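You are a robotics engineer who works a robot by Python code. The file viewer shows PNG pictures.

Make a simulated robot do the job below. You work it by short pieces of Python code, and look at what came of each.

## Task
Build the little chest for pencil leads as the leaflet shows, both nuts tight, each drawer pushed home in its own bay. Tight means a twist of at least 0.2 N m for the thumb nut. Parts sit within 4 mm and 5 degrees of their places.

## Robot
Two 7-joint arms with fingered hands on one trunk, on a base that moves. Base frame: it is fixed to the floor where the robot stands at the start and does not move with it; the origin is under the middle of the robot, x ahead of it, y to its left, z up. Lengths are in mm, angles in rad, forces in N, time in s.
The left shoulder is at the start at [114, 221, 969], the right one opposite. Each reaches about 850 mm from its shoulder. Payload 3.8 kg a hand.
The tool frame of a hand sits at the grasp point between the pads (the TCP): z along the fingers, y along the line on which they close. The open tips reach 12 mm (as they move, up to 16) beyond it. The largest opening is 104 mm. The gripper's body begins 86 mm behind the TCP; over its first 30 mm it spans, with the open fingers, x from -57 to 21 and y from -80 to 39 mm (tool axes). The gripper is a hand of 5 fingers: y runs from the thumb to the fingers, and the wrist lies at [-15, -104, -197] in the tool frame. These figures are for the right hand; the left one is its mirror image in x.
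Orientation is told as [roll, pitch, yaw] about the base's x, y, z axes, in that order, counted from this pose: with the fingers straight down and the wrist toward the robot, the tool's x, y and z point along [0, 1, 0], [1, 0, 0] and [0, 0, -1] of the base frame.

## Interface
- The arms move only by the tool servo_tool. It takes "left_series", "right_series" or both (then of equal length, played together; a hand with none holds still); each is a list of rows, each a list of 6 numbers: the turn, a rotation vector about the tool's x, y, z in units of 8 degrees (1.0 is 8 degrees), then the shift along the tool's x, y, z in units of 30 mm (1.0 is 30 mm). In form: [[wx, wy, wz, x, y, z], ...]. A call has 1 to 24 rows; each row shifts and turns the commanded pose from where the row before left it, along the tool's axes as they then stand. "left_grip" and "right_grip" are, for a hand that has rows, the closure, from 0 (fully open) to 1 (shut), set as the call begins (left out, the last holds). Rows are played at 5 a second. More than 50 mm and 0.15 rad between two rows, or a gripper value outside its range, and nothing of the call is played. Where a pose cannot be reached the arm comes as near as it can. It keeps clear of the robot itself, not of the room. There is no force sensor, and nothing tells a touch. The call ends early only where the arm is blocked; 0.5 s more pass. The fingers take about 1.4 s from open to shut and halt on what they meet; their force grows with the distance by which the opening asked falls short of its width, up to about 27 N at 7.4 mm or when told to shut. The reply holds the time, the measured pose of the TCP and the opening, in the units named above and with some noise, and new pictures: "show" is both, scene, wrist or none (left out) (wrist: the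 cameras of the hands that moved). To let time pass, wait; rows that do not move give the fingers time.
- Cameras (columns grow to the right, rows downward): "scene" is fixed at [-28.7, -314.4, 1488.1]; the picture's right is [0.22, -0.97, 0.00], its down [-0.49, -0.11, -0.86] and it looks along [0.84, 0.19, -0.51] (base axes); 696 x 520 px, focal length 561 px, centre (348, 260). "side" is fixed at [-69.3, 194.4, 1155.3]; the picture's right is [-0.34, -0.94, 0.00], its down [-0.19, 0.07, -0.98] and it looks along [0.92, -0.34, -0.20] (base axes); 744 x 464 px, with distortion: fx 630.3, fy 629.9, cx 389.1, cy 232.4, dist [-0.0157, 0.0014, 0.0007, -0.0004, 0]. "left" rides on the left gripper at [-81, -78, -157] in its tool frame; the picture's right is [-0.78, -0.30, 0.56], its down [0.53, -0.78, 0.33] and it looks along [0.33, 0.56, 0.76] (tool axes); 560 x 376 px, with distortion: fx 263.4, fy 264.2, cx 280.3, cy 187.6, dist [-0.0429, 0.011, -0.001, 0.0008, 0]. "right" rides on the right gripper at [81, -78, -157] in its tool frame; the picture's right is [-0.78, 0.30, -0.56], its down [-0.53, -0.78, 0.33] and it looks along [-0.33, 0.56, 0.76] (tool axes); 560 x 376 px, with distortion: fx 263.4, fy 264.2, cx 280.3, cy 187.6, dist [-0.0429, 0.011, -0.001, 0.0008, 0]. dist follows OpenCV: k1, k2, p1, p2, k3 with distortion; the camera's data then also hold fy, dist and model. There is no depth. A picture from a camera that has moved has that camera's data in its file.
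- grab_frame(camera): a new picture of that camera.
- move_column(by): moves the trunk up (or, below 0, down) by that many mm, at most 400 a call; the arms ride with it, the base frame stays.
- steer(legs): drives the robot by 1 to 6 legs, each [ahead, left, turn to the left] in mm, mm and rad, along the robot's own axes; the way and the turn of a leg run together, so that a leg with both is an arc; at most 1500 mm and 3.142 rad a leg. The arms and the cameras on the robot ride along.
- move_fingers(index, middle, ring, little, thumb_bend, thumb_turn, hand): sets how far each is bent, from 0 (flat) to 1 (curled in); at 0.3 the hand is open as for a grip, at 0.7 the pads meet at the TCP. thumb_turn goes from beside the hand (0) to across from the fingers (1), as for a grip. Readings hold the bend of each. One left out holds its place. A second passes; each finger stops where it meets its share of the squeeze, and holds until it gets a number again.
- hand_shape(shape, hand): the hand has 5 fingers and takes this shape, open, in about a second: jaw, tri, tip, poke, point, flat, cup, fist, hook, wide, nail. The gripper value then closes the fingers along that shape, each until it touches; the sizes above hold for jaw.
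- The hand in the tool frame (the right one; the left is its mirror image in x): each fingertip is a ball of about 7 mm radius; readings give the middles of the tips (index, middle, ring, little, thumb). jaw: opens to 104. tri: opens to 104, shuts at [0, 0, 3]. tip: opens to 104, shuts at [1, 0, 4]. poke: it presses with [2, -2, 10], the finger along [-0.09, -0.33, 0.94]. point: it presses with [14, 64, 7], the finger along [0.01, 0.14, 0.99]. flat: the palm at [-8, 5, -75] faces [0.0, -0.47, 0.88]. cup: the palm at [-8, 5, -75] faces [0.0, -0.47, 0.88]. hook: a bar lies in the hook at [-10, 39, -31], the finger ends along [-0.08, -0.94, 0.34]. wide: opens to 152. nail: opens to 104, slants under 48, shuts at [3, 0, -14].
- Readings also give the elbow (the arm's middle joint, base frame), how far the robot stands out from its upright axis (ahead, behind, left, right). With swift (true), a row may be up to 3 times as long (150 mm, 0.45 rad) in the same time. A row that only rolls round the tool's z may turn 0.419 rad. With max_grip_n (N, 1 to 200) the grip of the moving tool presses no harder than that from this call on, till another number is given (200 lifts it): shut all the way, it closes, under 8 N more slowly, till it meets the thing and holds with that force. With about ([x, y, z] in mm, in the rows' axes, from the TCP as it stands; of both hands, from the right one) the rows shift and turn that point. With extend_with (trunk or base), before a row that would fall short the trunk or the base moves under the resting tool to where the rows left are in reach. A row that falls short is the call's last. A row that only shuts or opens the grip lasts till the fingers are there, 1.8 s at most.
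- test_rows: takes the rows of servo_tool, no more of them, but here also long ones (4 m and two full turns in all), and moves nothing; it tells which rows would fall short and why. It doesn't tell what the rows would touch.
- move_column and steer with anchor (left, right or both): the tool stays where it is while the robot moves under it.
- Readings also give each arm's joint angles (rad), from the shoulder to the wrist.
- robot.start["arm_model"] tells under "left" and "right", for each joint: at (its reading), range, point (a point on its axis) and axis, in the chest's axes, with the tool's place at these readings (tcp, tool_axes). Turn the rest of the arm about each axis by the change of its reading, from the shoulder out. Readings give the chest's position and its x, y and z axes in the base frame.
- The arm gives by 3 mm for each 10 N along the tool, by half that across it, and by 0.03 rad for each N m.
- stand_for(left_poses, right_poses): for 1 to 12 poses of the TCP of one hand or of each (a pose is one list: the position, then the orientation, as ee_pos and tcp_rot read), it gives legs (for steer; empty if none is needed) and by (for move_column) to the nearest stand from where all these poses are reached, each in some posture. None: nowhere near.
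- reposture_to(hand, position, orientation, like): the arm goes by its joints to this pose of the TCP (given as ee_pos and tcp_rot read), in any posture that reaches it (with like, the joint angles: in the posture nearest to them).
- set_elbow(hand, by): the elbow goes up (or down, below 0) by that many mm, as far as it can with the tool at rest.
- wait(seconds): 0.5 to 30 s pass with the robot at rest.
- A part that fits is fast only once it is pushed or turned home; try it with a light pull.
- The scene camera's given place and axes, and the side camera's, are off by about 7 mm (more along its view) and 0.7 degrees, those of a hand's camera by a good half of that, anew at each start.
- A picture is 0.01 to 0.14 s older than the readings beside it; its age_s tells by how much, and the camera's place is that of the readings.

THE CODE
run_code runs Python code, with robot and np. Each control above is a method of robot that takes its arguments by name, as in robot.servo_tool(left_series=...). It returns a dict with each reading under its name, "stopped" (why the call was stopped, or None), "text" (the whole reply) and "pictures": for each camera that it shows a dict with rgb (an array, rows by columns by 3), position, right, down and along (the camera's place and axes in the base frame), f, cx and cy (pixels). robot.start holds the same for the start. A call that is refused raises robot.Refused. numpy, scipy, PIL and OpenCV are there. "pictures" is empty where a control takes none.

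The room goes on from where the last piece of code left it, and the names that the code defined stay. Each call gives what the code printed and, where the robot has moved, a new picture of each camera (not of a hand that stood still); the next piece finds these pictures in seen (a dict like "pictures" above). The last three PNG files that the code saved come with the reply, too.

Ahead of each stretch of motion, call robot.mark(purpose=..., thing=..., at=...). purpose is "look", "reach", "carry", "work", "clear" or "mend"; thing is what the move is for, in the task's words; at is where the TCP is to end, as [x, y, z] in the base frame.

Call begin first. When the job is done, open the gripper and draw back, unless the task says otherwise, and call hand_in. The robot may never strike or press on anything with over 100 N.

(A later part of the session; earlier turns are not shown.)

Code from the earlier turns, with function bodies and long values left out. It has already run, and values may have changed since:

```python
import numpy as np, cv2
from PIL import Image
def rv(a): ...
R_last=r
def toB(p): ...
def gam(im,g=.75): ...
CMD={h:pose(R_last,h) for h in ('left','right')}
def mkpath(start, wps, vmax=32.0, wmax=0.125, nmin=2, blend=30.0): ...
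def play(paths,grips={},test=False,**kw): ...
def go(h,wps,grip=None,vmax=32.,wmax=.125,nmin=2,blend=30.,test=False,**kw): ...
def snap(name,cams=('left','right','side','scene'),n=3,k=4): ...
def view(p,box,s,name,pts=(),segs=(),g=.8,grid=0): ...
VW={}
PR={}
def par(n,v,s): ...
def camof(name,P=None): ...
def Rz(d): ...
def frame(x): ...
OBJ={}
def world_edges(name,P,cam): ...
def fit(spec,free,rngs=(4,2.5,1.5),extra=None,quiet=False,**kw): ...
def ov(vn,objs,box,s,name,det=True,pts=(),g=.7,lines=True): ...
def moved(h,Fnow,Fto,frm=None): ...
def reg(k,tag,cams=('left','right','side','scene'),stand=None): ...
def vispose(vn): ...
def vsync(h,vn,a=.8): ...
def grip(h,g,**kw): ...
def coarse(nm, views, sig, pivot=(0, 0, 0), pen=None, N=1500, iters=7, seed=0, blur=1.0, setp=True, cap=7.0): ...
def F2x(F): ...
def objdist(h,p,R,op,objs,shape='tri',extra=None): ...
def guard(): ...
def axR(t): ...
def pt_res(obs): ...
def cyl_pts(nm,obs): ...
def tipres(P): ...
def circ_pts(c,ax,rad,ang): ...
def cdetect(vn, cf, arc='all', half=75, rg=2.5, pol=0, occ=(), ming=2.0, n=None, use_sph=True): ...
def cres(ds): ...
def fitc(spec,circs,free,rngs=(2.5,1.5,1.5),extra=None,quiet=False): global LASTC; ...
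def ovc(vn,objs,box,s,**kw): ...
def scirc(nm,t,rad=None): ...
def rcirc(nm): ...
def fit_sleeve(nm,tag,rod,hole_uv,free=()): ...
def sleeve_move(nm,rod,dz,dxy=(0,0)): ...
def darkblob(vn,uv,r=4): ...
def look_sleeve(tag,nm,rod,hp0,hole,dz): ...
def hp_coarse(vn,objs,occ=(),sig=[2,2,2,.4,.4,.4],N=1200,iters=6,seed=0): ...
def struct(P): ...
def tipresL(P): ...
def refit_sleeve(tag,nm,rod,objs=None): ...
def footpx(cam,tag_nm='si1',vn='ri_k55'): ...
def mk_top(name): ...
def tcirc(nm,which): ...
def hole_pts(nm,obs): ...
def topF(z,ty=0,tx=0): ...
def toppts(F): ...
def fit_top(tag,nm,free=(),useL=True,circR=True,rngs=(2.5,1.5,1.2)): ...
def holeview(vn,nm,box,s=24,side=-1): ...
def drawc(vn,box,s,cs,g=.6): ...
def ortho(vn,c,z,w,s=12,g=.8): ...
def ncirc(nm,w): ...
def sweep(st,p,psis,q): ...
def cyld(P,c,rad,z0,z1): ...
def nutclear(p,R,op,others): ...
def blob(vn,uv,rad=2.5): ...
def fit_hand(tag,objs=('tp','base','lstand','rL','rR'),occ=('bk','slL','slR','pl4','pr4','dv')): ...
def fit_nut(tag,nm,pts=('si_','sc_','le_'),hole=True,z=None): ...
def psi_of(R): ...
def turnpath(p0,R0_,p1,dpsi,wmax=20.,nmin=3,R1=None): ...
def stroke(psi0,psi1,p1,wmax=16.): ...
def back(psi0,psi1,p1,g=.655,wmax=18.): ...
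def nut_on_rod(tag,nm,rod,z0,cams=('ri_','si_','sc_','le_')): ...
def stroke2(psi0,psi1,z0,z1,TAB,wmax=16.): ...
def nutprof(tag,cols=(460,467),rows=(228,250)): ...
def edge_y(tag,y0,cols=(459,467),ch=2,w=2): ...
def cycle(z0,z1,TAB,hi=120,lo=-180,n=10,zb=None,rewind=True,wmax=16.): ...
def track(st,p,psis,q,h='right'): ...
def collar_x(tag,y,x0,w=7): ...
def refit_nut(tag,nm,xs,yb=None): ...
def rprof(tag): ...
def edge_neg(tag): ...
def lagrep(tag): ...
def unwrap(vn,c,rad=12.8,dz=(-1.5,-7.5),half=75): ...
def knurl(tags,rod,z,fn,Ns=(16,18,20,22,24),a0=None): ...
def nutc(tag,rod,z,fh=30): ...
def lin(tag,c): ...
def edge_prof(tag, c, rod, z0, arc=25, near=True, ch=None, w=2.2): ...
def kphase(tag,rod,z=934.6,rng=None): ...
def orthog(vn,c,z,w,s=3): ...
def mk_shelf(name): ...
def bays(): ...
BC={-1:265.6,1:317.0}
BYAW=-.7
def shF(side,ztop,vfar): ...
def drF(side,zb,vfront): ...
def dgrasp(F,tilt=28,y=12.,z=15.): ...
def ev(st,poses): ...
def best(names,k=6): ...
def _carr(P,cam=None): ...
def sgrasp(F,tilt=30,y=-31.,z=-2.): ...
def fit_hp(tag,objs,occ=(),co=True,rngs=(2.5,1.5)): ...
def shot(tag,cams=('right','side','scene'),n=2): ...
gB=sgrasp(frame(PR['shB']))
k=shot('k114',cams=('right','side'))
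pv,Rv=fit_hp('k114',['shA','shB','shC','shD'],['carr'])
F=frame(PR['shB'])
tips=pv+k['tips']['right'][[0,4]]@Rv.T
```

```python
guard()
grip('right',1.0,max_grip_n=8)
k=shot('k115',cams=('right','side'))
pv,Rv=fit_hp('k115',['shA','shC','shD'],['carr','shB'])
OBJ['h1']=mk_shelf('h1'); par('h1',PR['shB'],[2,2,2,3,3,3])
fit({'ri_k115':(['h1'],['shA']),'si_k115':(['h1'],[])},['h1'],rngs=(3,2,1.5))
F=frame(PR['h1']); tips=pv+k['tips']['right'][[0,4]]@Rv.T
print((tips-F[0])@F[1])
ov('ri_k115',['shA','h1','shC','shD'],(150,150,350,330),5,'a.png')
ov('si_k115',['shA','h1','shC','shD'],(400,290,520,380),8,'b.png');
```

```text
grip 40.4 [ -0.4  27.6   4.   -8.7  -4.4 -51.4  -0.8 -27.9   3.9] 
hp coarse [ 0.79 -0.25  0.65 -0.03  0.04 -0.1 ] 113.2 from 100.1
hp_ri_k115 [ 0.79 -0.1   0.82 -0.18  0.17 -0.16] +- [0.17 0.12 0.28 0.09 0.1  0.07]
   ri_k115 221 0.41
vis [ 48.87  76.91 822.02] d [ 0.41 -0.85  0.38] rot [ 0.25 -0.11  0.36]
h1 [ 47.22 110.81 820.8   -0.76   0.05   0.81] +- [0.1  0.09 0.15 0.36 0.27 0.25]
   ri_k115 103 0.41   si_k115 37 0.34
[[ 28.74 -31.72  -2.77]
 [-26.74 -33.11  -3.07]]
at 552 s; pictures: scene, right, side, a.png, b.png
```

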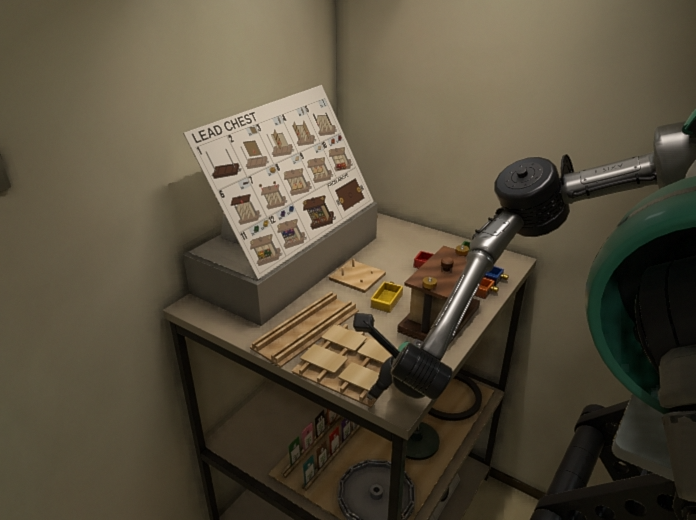

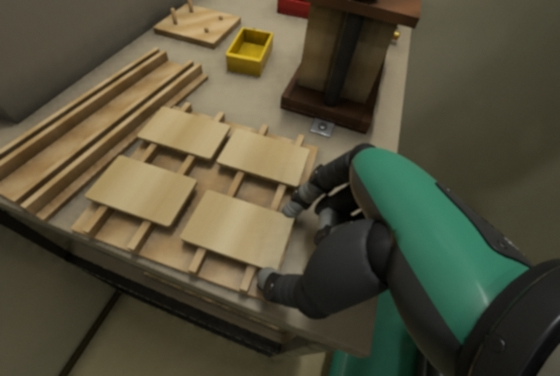

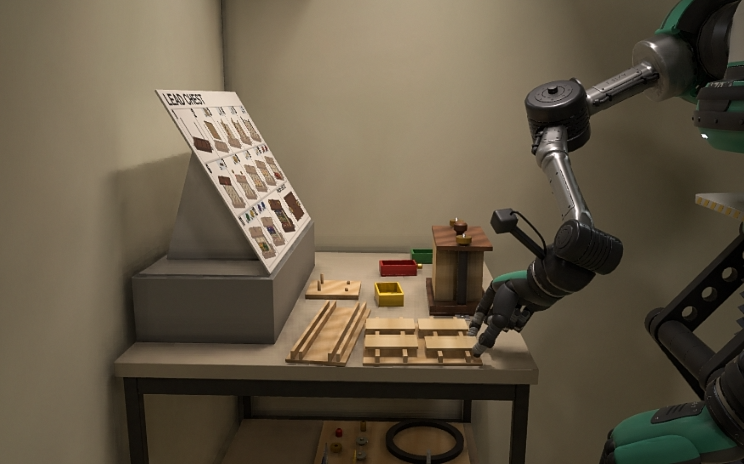

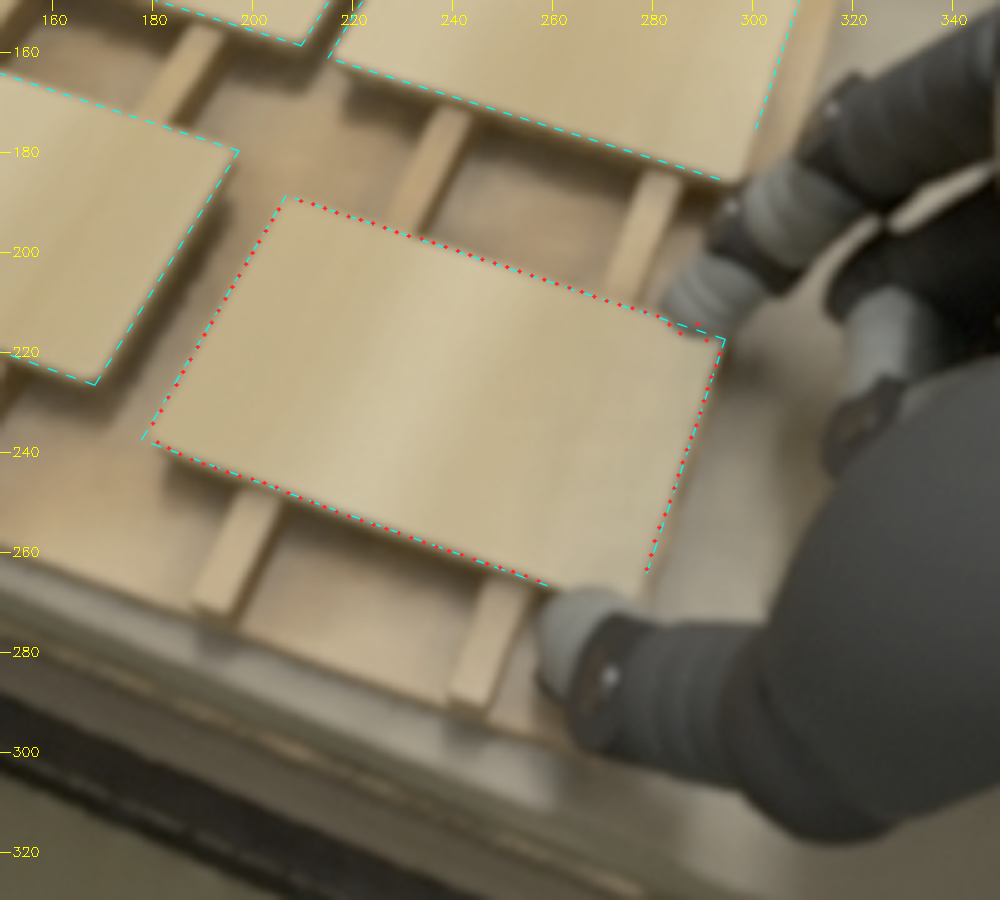

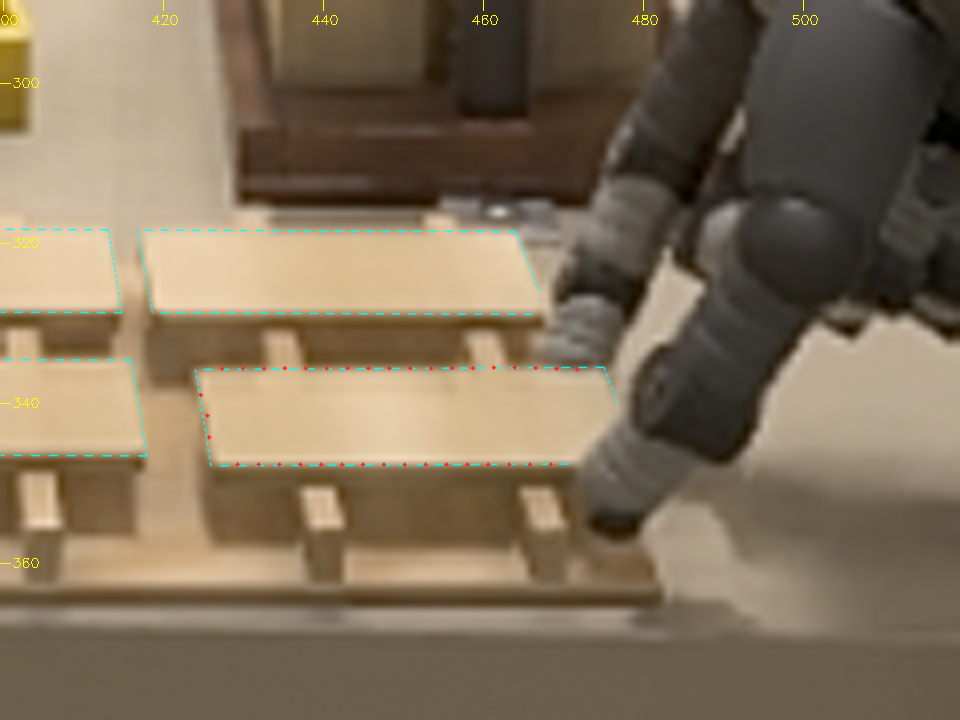

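```python
guard()
Fh=frame(PR['h1']); pv,Rv=vispose('ri_k115')
REL=(Rv.T@(Fh[0]-pv),Rv.T@Fh[1])
def heldF(p,R,rel=None):
    rel=rel or REL; return p+R@rel[0],R@rel[1]
tgt=moved('right',heldF(*CMD['right']),shF(-1,856.5,24))
robot.mark(purpose='carry',thing='first lower shelf',at=toB(tgt[0]))
go('right',[(CMD['right'][0]+[0,-2,24],CMD['right'][1])],vmax=10)
k=shot('k116',cams=('right','side'))
pv,Rv=fit_hp('k116',['shA','shC','shD'],['carr'])
par('h1',F2x(heldF(pv,Rv)),[2,2,2,5,3,3])
coarse('h1',{'ri_k116':[],'si_k116':[]},[1,1,1,5,2,2],pivot=(0,-32,-1.5))
fit({'ri_k116':(['h1'],[]),'si_k116':(['h1'],[])},['h1'],rngs=(2,1.5))
F=frame(PR['h1']); tips=pv+k['tips']['right'][[0,4]]@Rv.T
print((tips-F[0])@F[1])
ov('ri_k116',['shA','h1','shC','shD'],(150,150,350,330),5,'a.png')
ov('si_k116',['h1'],(400,280,520,370),8,'b.png');
```

```text
right t 553.6 pos [ 49.36  75.57 845.2 ] err [ 0.9  -0.19 -0.44] rot err deg [ 0.43 -0.28  0.52] w 39.5 q [1.19, -0.051, -1.869, 1.422, -2.452, 1.925, 0.126] elbow [ 255.49  -73.69 1119.8 ] chest [  66.97 -364.43 1251.4 ]  
hp coarse [ 0.61 -0.72  1.15  0.02 -0.04 -0.05] 98.7 from 86.7
hp_ri_k116 [ 0.58 -0.43  1.38 -0.13  0.11 -0.16] +- [0.2  0.15 0.34 0.1  0.11 0.07]
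   ri_k116 199 0.51
vis [ 49.96  75.26 846.28] d [ 1.5  -0.51  0.64] rot [ 0.3  -0.16  0.36]
coarse h1 [-0.27 -0.04 -0.22 -3.76  0.12 -0.03] 69.5 from 52.1
h1 [ 47.97 109.05 843.05  -4.66  -0.57   1.34] +- [0.11 0.08 0.16 0.33 0.31 0.25]
   ri_k116 101 0.4   si_k116 35 0.77
[[ 28.77 -31.77  -3.22]
 [-26.72 -32.65  -3.03]]
at 555 s; pictures: scene, right, side, a.png, b.png
```

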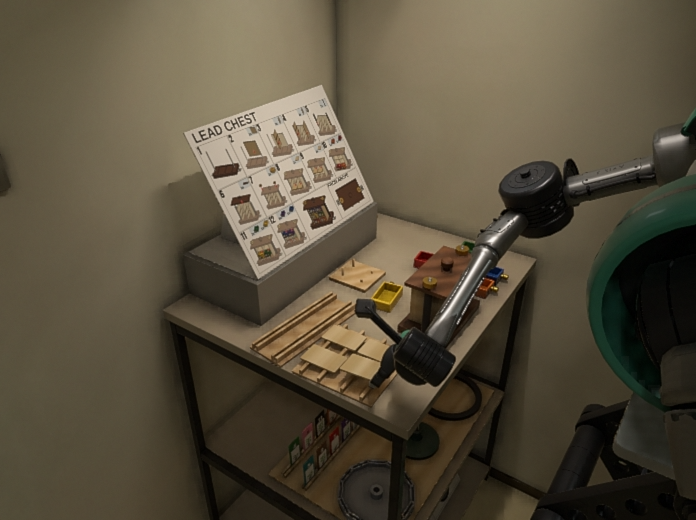

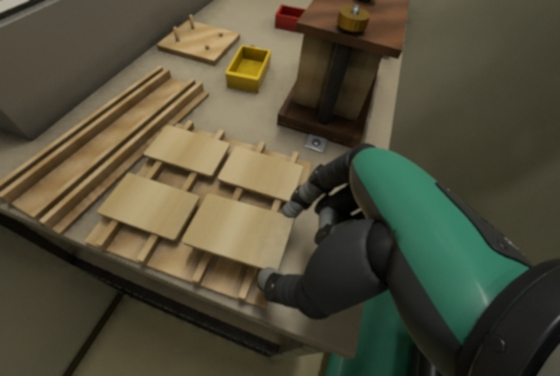

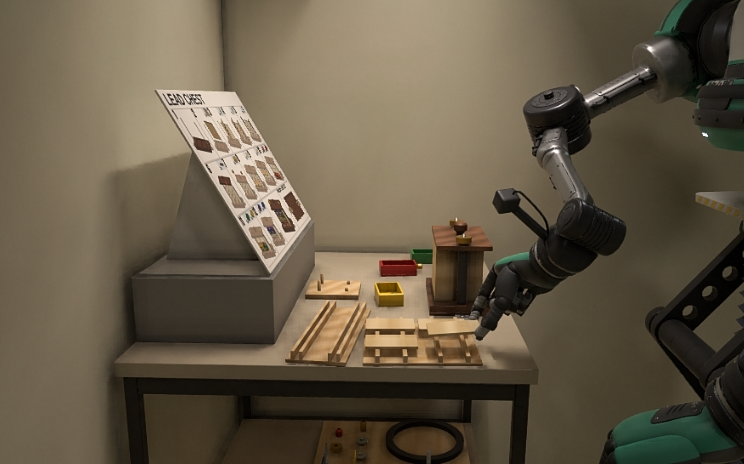

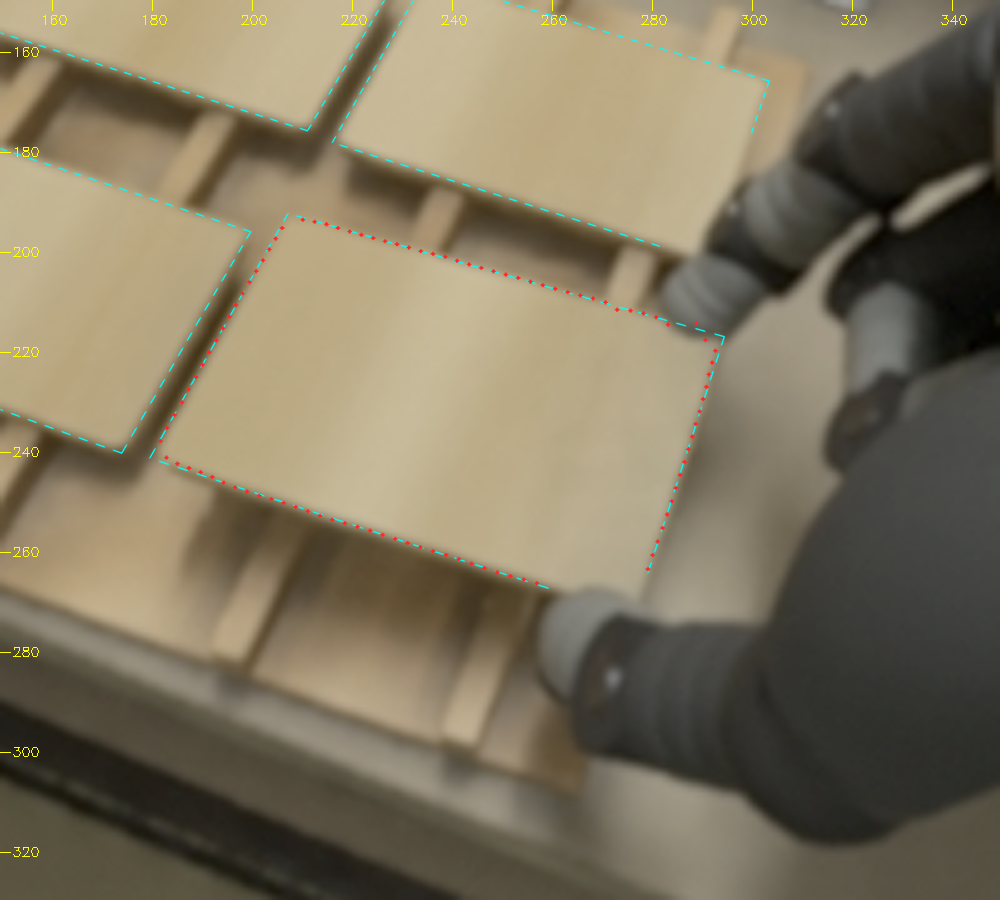

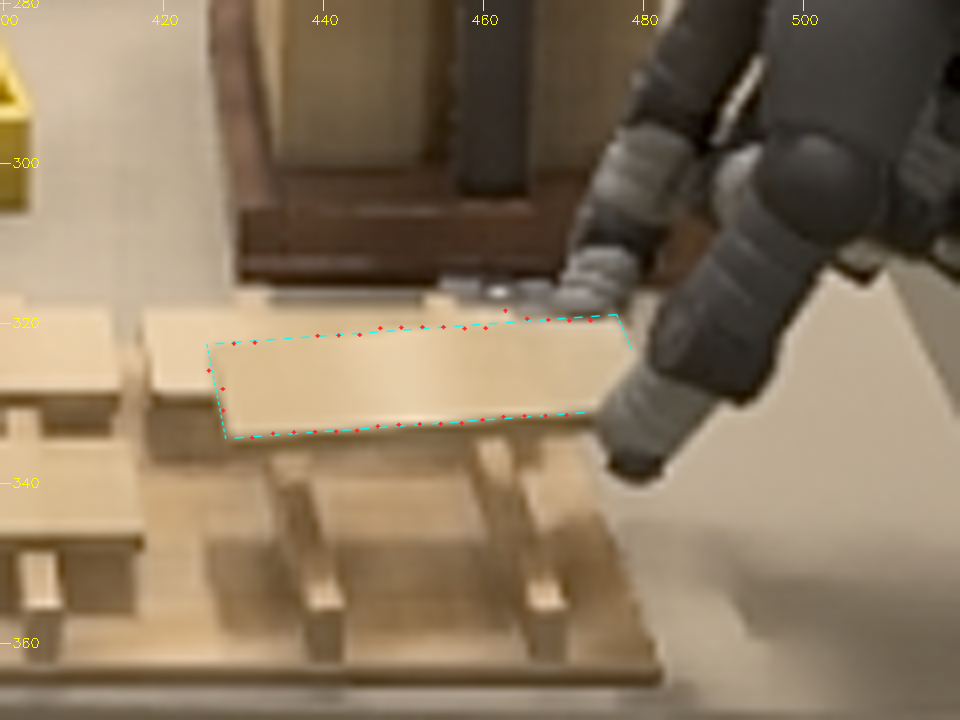

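```python
guard()
k=snap('k117',cams=('right','side'),n=1); reg(k,'k117'); k117=k
PR['hp_ri_k117']=PR['hp_ri_k116'].copy(); VW['ri_k117']['hp']=VW['ri_k116']['hp']
OBJ['h2']=mk_shelf('h2'); par('h2',PR['h1'],[2,2,2,5,3,3])
coarse('h2',{'ri_k117':[],'si_k117':[]},[1,1,1,5,2,2],pivot=(0,-32,-1.5))
fit({'ri_k117':(['h2'],[]),'si_k117':(['h2'],[])},['h2'],rngs=(2,1.5))
print(R_last['t'],R_last['right_gripper_width'],R_last['right_fingertips'])
ov('si_k117',['h2'],(400,280,520,370),8,'b.png');
```

```text
coarse h2 [-0.33  0.1  -0.23 -0.09  0.57 -0.56] 68.5 from 68.0
h2 [ 47.99 109.06 843.02  -4.69  -0.58   1.31] +- [0.11 0.08 0.17 0.32 0.31 0.25]
   ri_k117 102 0.39   si_k117 36 0.75
555.1 39.5 [[-0.4, 27.6, 4.0], [-8.3, -2.1, -58.4], [-25.6, -4.1, -65.1], [-37.7, -6.5, -71.1], [-0.8, -27.9, 3.9]]
at 555 s; pictures: scene, side, b.png
```

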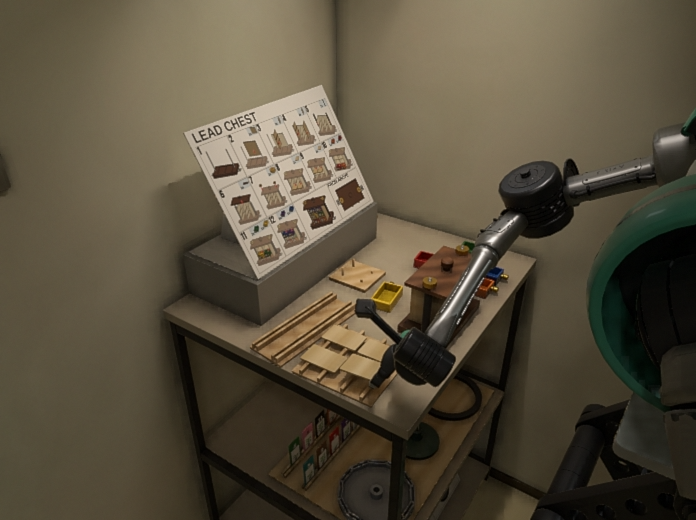

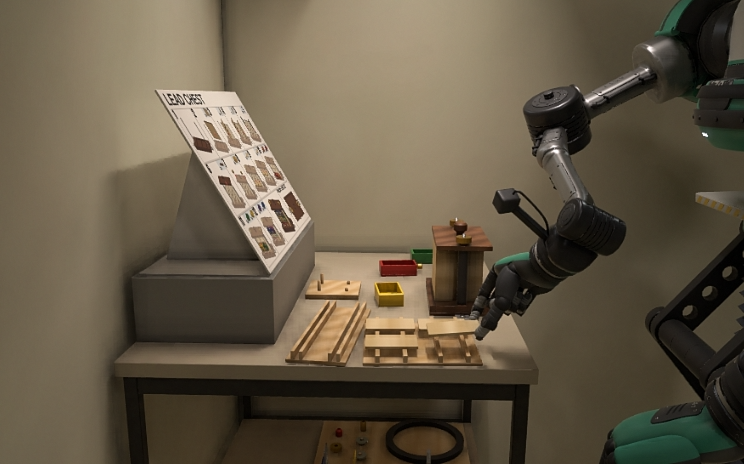

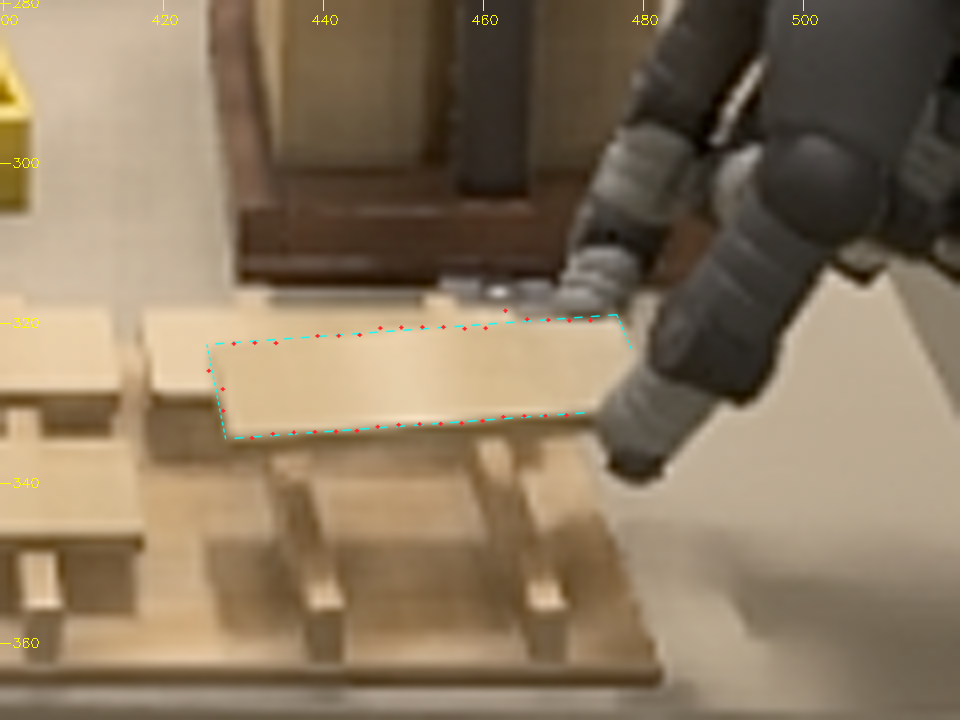

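```python
guard()
Fh=frame(PR['h1']); pv,Rv=vispose('ri_k116')
REL=(Rv.T@(Fh[0]-pv),Rv.T@Fh[1])
tgt=moved('right',heldF(*CMD['right']),shF(-1,857.5,20))
print(tgt[0],psi_of(tgt[1]),tgt[1][:,2])
pth=mkpath(CMD['right'],[(np.array([75,20,862.]),tgt[1]),(np.array([150,-50,862.]),tgt[1]),tgt],vmax=20,blend=45)
print(len(pth))
for p,R in pth:
    F=heldF(p,R); c=F[0]+F[1]@[22.5,37.1,-3]; print(p.round(0),c.round(0))
play({'right':pth},test=True)
ins=moved('right',heldF(*CMD['right']),shF(-1,853,100))
print(ins[0]); play({'right':pth+mkpath(tgt,[ins])},test=True);
```

```text
[266.4  -51.09 857.96] -0.19266576632888477 [-0.    0.57 -0.82]
16
[ 52.  68. 848.] [ 73. 139. 839.]
[ 60.  52. 853.] [ 81. 123. 846.]
[ 70.  36. 856.] [ 91. 107. 851.]
[ 80.  21. 859.] [102.  91. 855.]
[ 92.   6. 861.] [114.  77. 857.]
[106.  -8. 862.] [128.  62. 858.]
[120. -22. 862.] [142.  49. 859.]
[135. -33. 862.] [158.  38. 858.]
[152. -41. 862.] [174.  30. 858.]
[169. -47. 861.] [192.  24. 858.]
[188. -50. 861.] [210.  21. 857.]
[207. -51. 860.] [229.  20. 857.]
[227. -51. 859.] [249.  20. 856.]
[247. -51. 859.] [269.  20. 855.]
[260. -51. 858.] [282.  20. 855.]
[266. -51. 858.] [289.  20. 855.]
every row is in reach
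right fingertips at the last pose, as now bent (base frame): [[862.0, -417.0, 853.0], [821.0, -447.0, 900.0], [813.0, -463.0, 895.0], [806.0, -475.0, 893.0], [811.0, -399.0, 855.0]]
[266.4   28.91 853.46]
every row is in reach
right fingertips at the last pose, as now bent (base frame): [[890.0, -342.0, 849.0], [848.0, -372.0, 896.0], [840.0, -388.0, 891.0], [834.0, -400.0, 889.0], [838.0, -323.0, 850.0]]
at 555 s; pictures: scene, side
```

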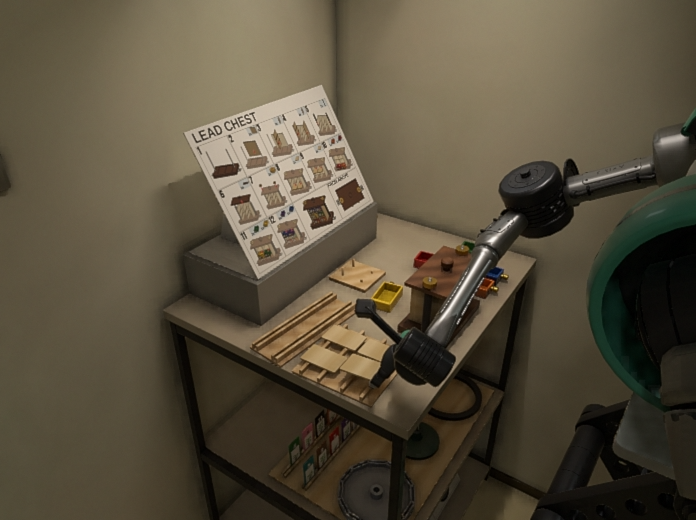

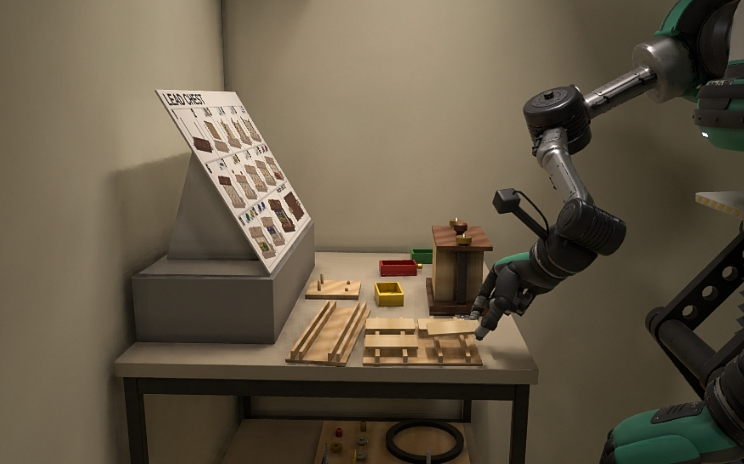

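```python
guard()
play({'right':pth})
k=shot('k118')
Image.fromarray(cv2.resize(gam(k['right']['rgb'],.7),None,fx=2,fy=2,interpolation=cv2.INTER_CUBIC)).save('a.png')
view(k['side'],(420,200,600,340),6,'b.png');
```

```text
right t 558.7 pos [266.86 -52.15 855.4 ] err [ 0.46 -1.06 -2.56] rot err deg [-0.01  0.04  0.47] w 39.4 q [1.587, 0.391, -2.477, 2.3, -2.391, 1.812, 0.778] elbow [ 394.09  -61.48 1212.7 ] chest [  66.6  -363.17 1249.1 ]
at 560 s; pictures: scene, right, side, a.png, b.png
```

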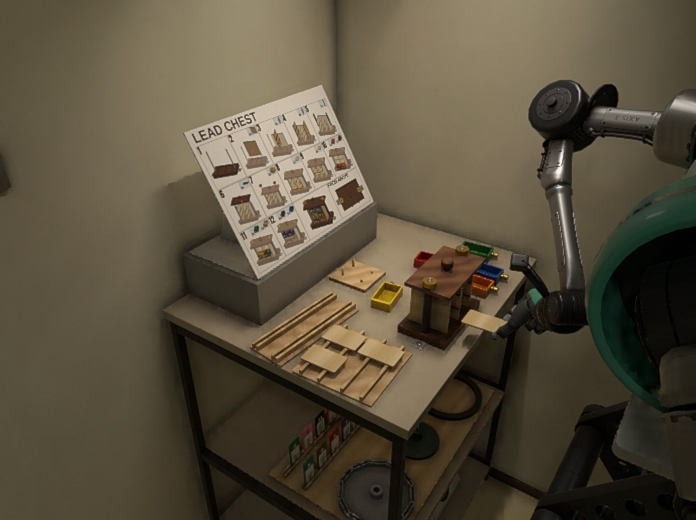

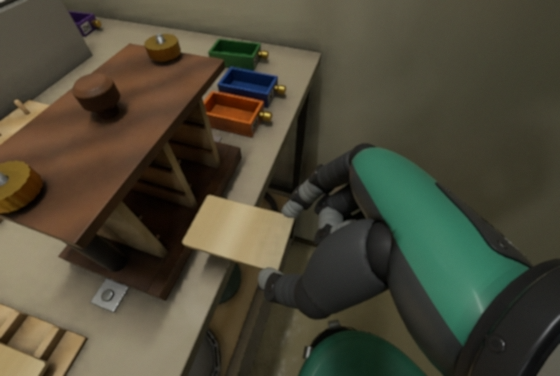

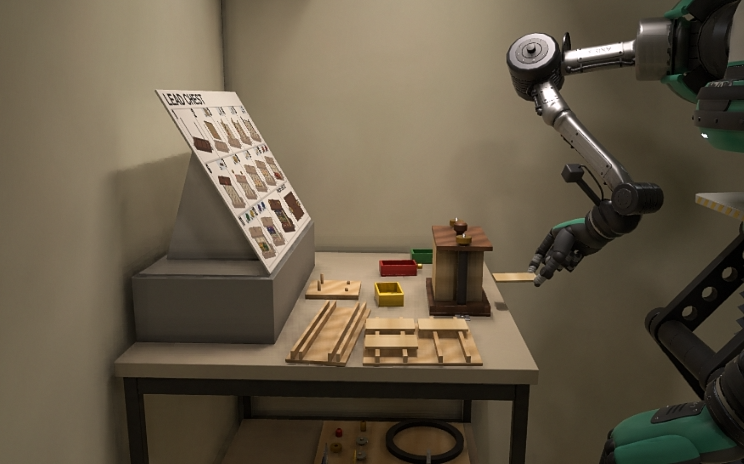

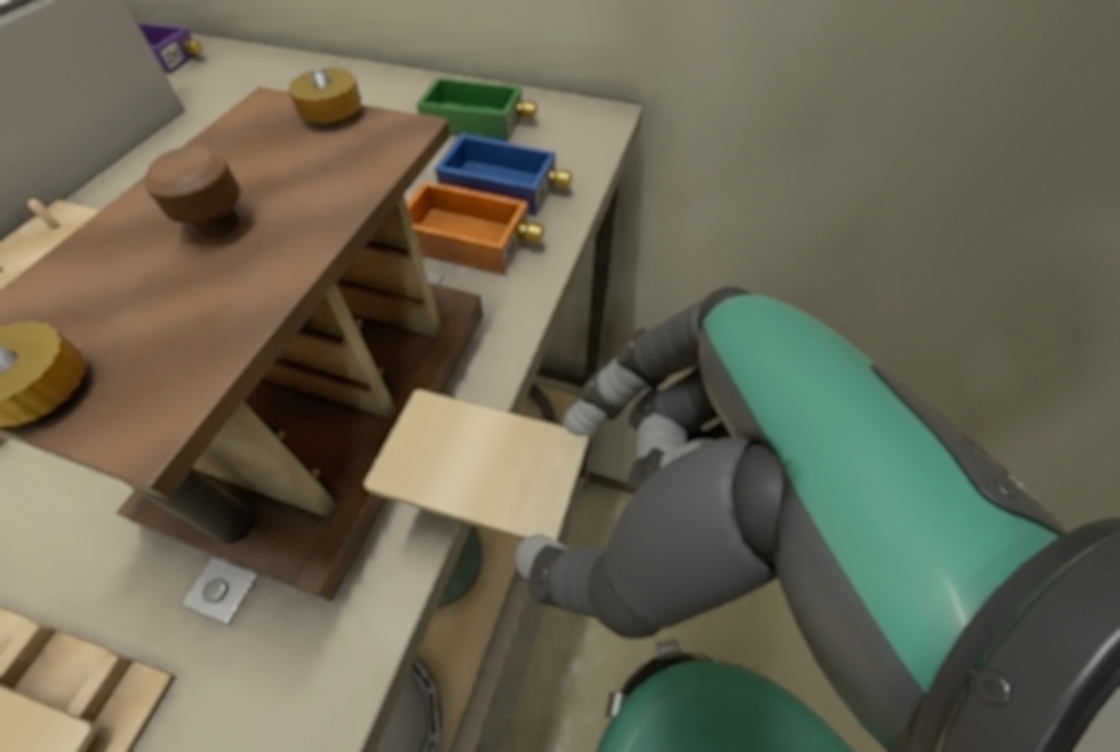

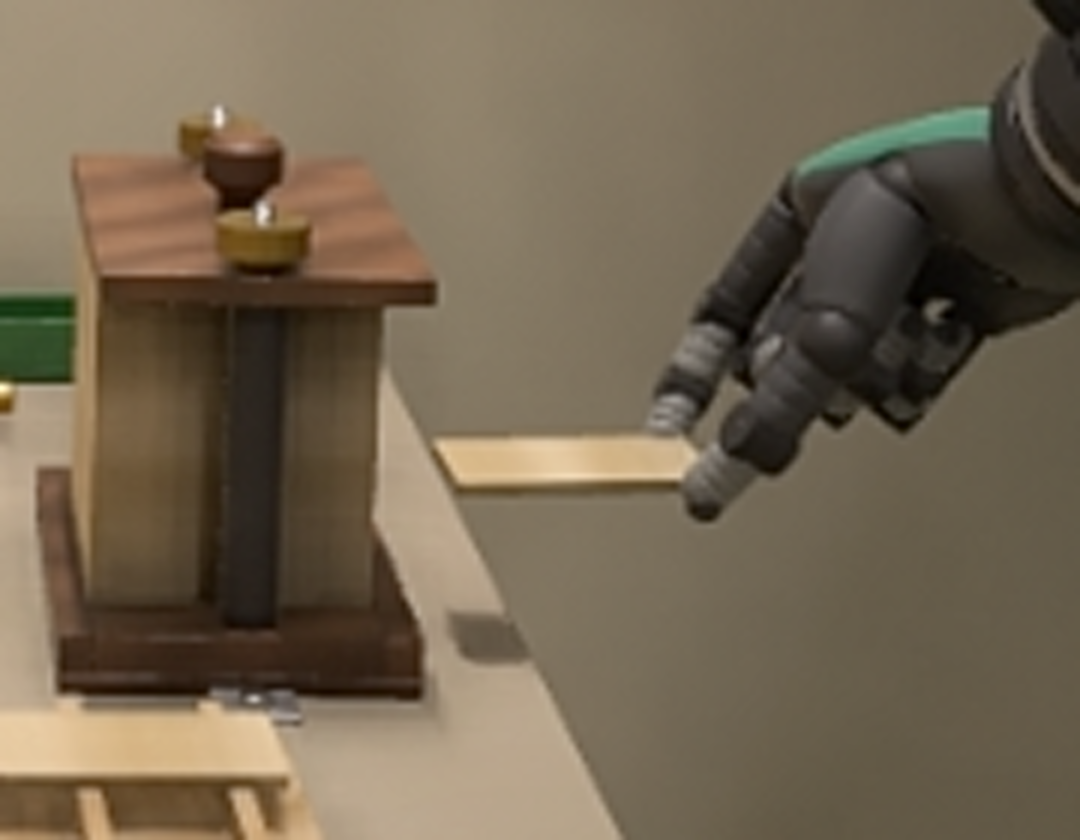

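```python
guard()
pv,Rv=fit_hp('k118',['base','tp','dv','pl4','pr4','orange','blue','green'],['slL','bk'])
OBJ['h3']=mk_shelf('h3'); par('h3',F2x(heldF(pv,Rv)),[2,2,2,5,3,3])
coarse('h3',{'ri_k118':[],'si_k118':[],'sc_k118':[]},[1,1,1,3,2,2],pivot=(0,-32,-1.5))
fit({'ri_k118':(['h3'],[]),'si_k118':(['h3'],[]),'sc_k118':(['h3'],[])},['h3'],rngs=(2,1.5))
ov('ri_k118',['base','tp','dv','pl4','pr4','h3'],(60,80,310,310),4,'a.png',g=.55)
ov('si_k118',['h3','base','tp','pl4'],(420,210,560,330),8,'b.png');
```

```text
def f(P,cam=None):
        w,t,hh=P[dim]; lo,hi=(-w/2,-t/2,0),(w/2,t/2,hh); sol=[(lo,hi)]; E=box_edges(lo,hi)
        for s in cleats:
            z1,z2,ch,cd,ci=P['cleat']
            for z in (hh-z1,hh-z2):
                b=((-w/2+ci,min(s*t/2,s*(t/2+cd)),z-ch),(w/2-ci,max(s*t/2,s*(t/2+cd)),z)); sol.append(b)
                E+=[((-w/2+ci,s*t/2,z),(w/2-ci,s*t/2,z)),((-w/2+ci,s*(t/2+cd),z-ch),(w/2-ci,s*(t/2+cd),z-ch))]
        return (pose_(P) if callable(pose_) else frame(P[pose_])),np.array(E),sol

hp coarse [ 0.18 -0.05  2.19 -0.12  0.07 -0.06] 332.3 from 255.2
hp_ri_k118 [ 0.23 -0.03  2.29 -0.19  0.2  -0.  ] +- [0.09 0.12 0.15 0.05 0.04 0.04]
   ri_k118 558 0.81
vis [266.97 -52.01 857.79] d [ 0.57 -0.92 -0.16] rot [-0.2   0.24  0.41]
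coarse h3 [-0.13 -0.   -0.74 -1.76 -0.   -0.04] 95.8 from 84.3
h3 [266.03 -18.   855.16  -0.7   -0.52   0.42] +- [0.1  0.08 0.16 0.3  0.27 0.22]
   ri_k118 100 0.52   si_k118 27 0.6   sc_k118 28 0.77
at 560 s; pictures: a.png, b.png
```

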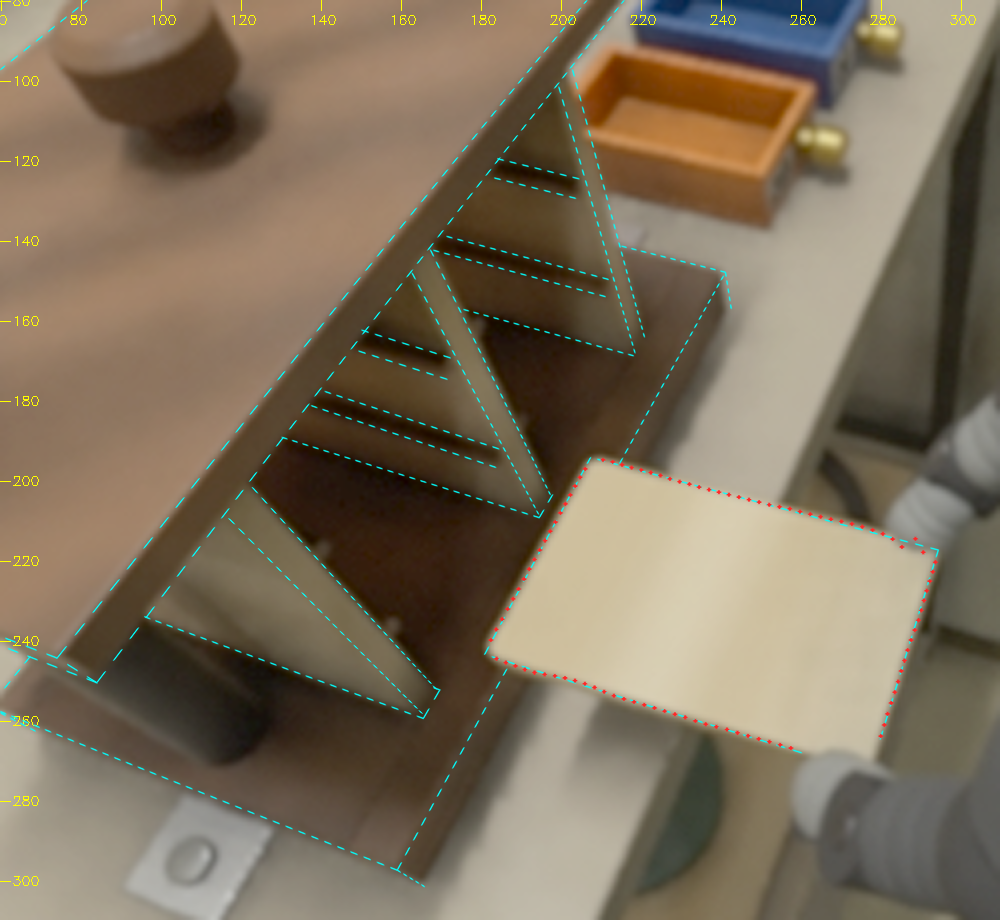

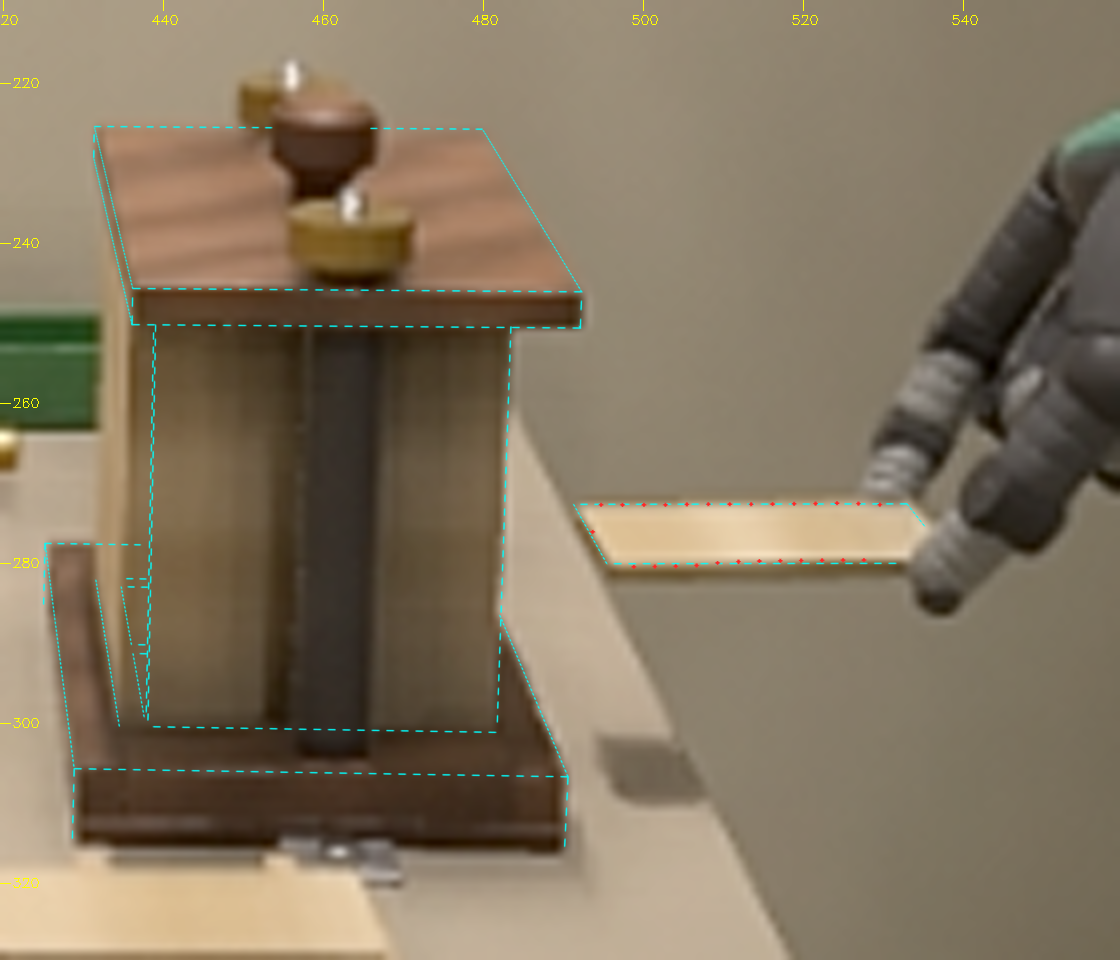

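```python
guard()
print(PR['cleat'],[ (k,PR[k]) for k in PR if k.startswith('base')])
cam=camof('ri_k118')
print(world_edges('pl4',PR,cam)[0].round(1))
view(cam,(120,130,240,280),8,'a.png',g=.5,grid=10);
```

```text
[33.5 65.4  3.   3.   0. ] [('base', array([291.98,  81.25, 818.76,  -0.69])), ('base_d', array([167.51, 102.69,  17.  ]))]
[[[242.5  41.6 808.7]
  [242.7 116.2 808. ]]

 [[242.9  42.5 913.9]
  [243.1 117.1 913.3]]

 [[236.8  41.7 808.7]
  [237.  116.2 808.1]]

 [[237.2  42.6 913.9]
  [237.4 117.1 913.3]]

 [[242.5  41.6 808.7]
  [236.8  41.7 808.7]]

 [[242.9  42.5 913.9]
  [237.2  42.6 913.9]]

 [[242.7 116.2 808. ]
  [237.  116.2 808.1]]

 [[243.1 117.1 913.3]
  [237.4 117.1 913.3]]

 [[242.5  41.6 808.7]
  [242.9  42.5 913.9]]

 [[236.8  41.7 808.7]
  [237.2  42.6 913.9]]

 [[242.7 116.2 808. ]
  [243.1 117.1 913.3]]

 [[237.  116.2 808.1]
  [237.4 117.1 913.3]]

 [[242.8  42.3 880.4]
  [243.  116.8 879.8]]

 [[245.8  42.2 877.4]
  [246.  116.8 876.8]]

 [[242.6  42.  848.5]
  [242.8 116.6 847.9]]

 [[245.6  41.9 845.5]
  [245.8 116.5 844.9]]]
at 560 s; pictures: a.png
```

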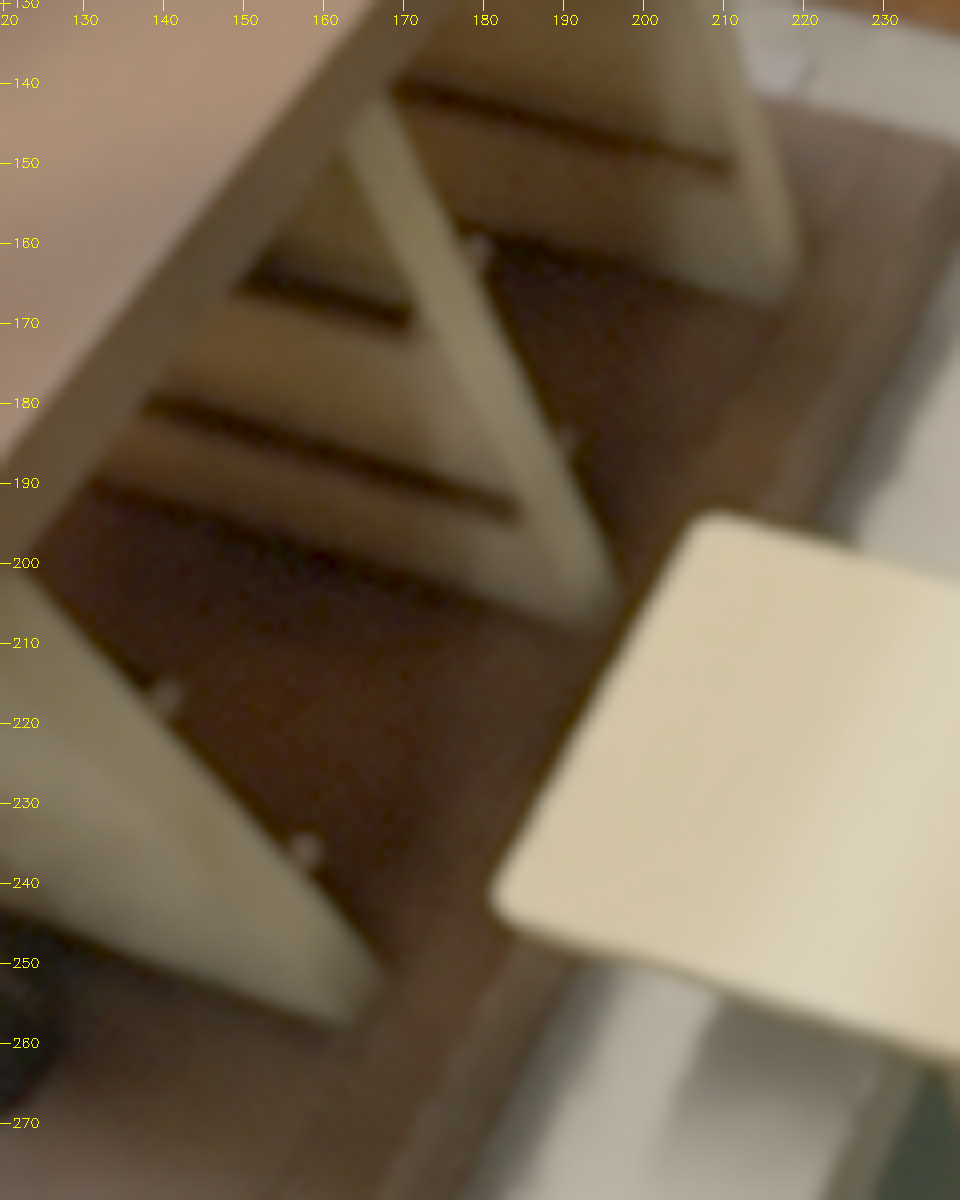

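```python
guard()
pv,Rv=vispose('ri_k118'); Fh=frame(PR['h3'])
REL=(Rv.T@(Fh[0]-pv),Rv.T@Fh[1]); print(camof('ri_k118')['position'])
bays()
def shR(side,zc,vfar,roll,du=0.):
    R=Rz(BYAW)@rv([0,np.radians(roll),0]); c=np.array([BC[side]+du,41.5,zc])+Rz(BYAW)@[0,vfar-41.5-37.1,0]
    return c+R@[0,0,1.5],R
vsync('right','ri_k118')
def hand_for(F): return moved('right',heldF(*CMD['right']),F)
for roll in (18,-18):
    a=hand_for(shR(-1,862.5,35,roll)); b=hand_for(shR(-1,862.5,80,roll)); c=hand_for(shR(-1,851,100,0))
    print(roll,a[0],b[0],c[0])
    play({'right':mkpath(CMD['right'],[a,b,c],vmax=15)},test=True)
    print([objdist('right',*x,41,['tp','dv','pl4','base'],'tip') for x in (a,b,c)])
```

```text
[ 192.08  -71.57 1036.5 ]
822 front u [242.5 288.4 294.1 339.8] back u [242.7 291.1 296.8 341.2] front v [41.8 41.3 41.3 39.9]
848 front u [242.6 288.1 293.8 339.7] back u [242.8 290.8 296.5 341.1] front v [42.  41.2 41.2 39.9]
880 front u [242.8 287.6 293.3 339.5] back u [243.  290.3 296.  340.9] front v [42.3 41.  41.  39.8]
910 front u [242.9 287.1 292.8 339.4] back u [243.1 289.8 295.5 340.8] front v [42.5 40.9 40.9 39.7]
18 [266.47 -36.16 865.8 ] [267.02   8.84 865.8 ] [266.16  28.85 854.7 ]
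every row is in reach
right fingertips at the last pose, as now bent (base frame): [[890.0, -342.0, 851.0], [848.0, -372.0, 897.0], [839.0, -387.0, 892.0], [833.0, -399.0, 890.0], [838.0, -323.0, 852.0]]
[{'tp': 71.47604862261777, 'dv': 67.18910839343098, 'pl4': 69.1859573314221, 'base': 65.42167014639443, 'table': 52.0756544806121, 'chest': 57.09628430503504}, {'tp': 32.09890519853957, 'dv': 22.199069655226864, 'pl4': 24.18963334636082, 'base': 33.00117658379793, 'table': 46.47999127144203, 'chest': 12.0996426703147}, {'tp': 23.96408687251601, 'dv': 2.198180203714136, 'pl4': 4.005396304244272, 'base': 25.96336990410441, 'table': 43.71980600353811, 'chest': -7.884738955894846}]
-18 [264.18 -36.13 866.24] [264.73   8.87 866.24] [266.16  28.85 854.7 ]
every row is in reach
right fingertips at the last pose, as now bent (base frame): [[890.0, -342.0, 851.0], [848.0, -372.0, 897.0], [839.0, -387.0, 892.0], [833.0, -399.0, 890.0], [838.0, -323.0, 852.0]]
[{'tp': 70.11997127828539, 'dv': 67.09735694588947, 'pl4': 69.0339238212759, 'base': 67.46109703595954, 'table': 53.7589856582351, 'chest': 57.09084939414467}, {'tp': 30.02625225345948, 'dv': 22.108991430885084, 'pl4': 24.03759983621464, 'base': 34.981379190285715, 'table': 47.922426329174414, 'chest': 12.094207759424325}, {'tp': 23.96408687251601, 'dv': 2.198180203714136, 'pl4': 4.005396304244272, 'base': 25.96336990410441, 'table': 43.71980600353811, 'chest': -7.884738955894846}]
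at 560 s; pictures: scene, side
```

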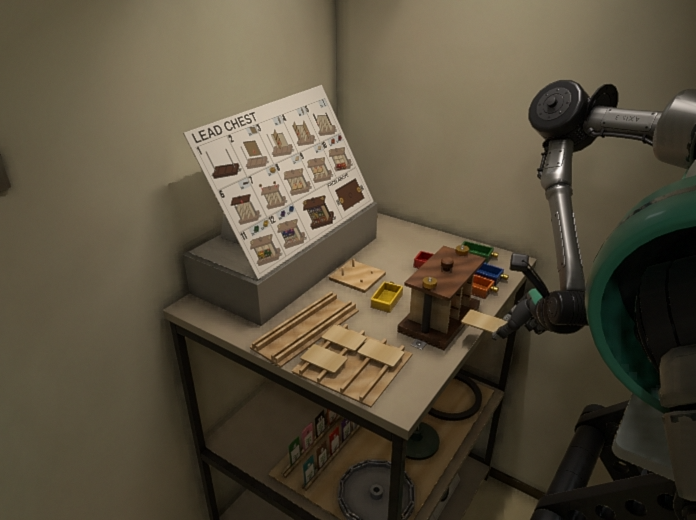

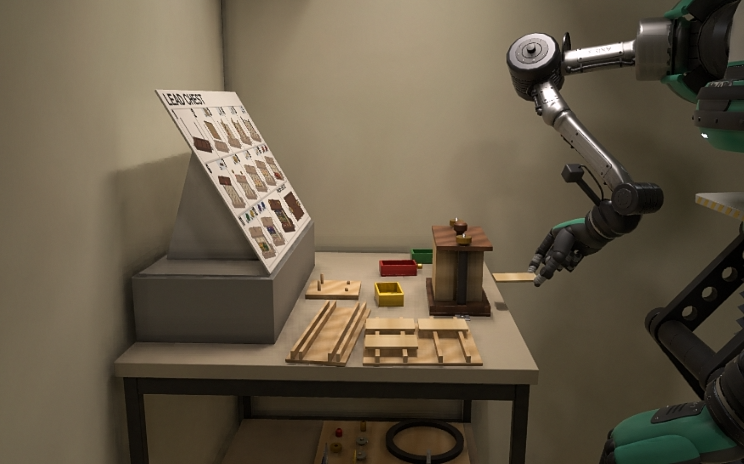

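```python
guard()
a=hand_for(shR(-1,862.5,35,18))
robot.mark(purpose='carry',thing='first lower shelf',at=toB(hand_for(shR(-1,850,100,0))[0]))
go('right',[a],vmax=15,wmax=.08)
k=shot('k119')
pv,Rv=fit_hp('k119',['base','tp','dv','pl4','pr4','orange','blue','green'],['slL','bk'])
OBJ['h4']=mk_shelf('h4'); par('h4',F2x(heldF(pv,Rv)),[2,2,2,5,3,3])
coarse('h4',{'ri_k119':[],'si_k119':[],'sc_k119':[]},[1,1,1,3,2,2],pivot=(0,-32,-1.5))
fit({'ri_k119':(['h4'],['tp']),'si_k119':(['h4'],[]),'sc_k119':(['h4'],[])},['h4'],rngs=(2,1.5))
ov('ri_k119',['base','tp','dv','pl4','pr4','h4'],(60,80,310,310),4,'a.png',g=.55)
ov('si_k119',['h4','base','tp','pl4'],(420,210,560,330),8,'b.png');
```

```text
right t 561.4 pos [265.1  -35.72 865.6 ] err [-1.37  0.43 -0.2 ] rot err deg [ 0.65 -0.34 -0.14] w 39.4 q [1.7, 0.681, -2.512, 2.421, -2.615, 1.534, 0.75] elbow [ 469.34 -102.85 1243.7 ] chest [  66.5  -362.89 1248.9 ]  
hp coarse [ 0.96  0.38  1.61 -0.33  0.12 -0.09] 314.5 from 236.9
hp_ri_k119 [ 1.    0.44  1.69 -0.4   0.22  0.01] +- [0.08 0.1  0.14 0.05 0.03 0.04]
   ri_k119 615 0.69
vis [266.17 -35.32 866.79] d [-0.31  0.84  0.98] rot [ 0.25 -0.12 -0.12]
coarse h4 [-0.33  0.06  0.04 -0.65  0.91 -0.2 ] 61.9 from 60.2
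h4 [265.01  -1.26 865.26  -1.22  18.09  -0.34] +- [0.08 0.09 0.22 0.44 0.35 0.24]
   ri_k119 98 0.57   si_k119 12 0.93   sc_k119 17 1.24
at 562 s; pictures: scene, right, side, a.png, b.png
```

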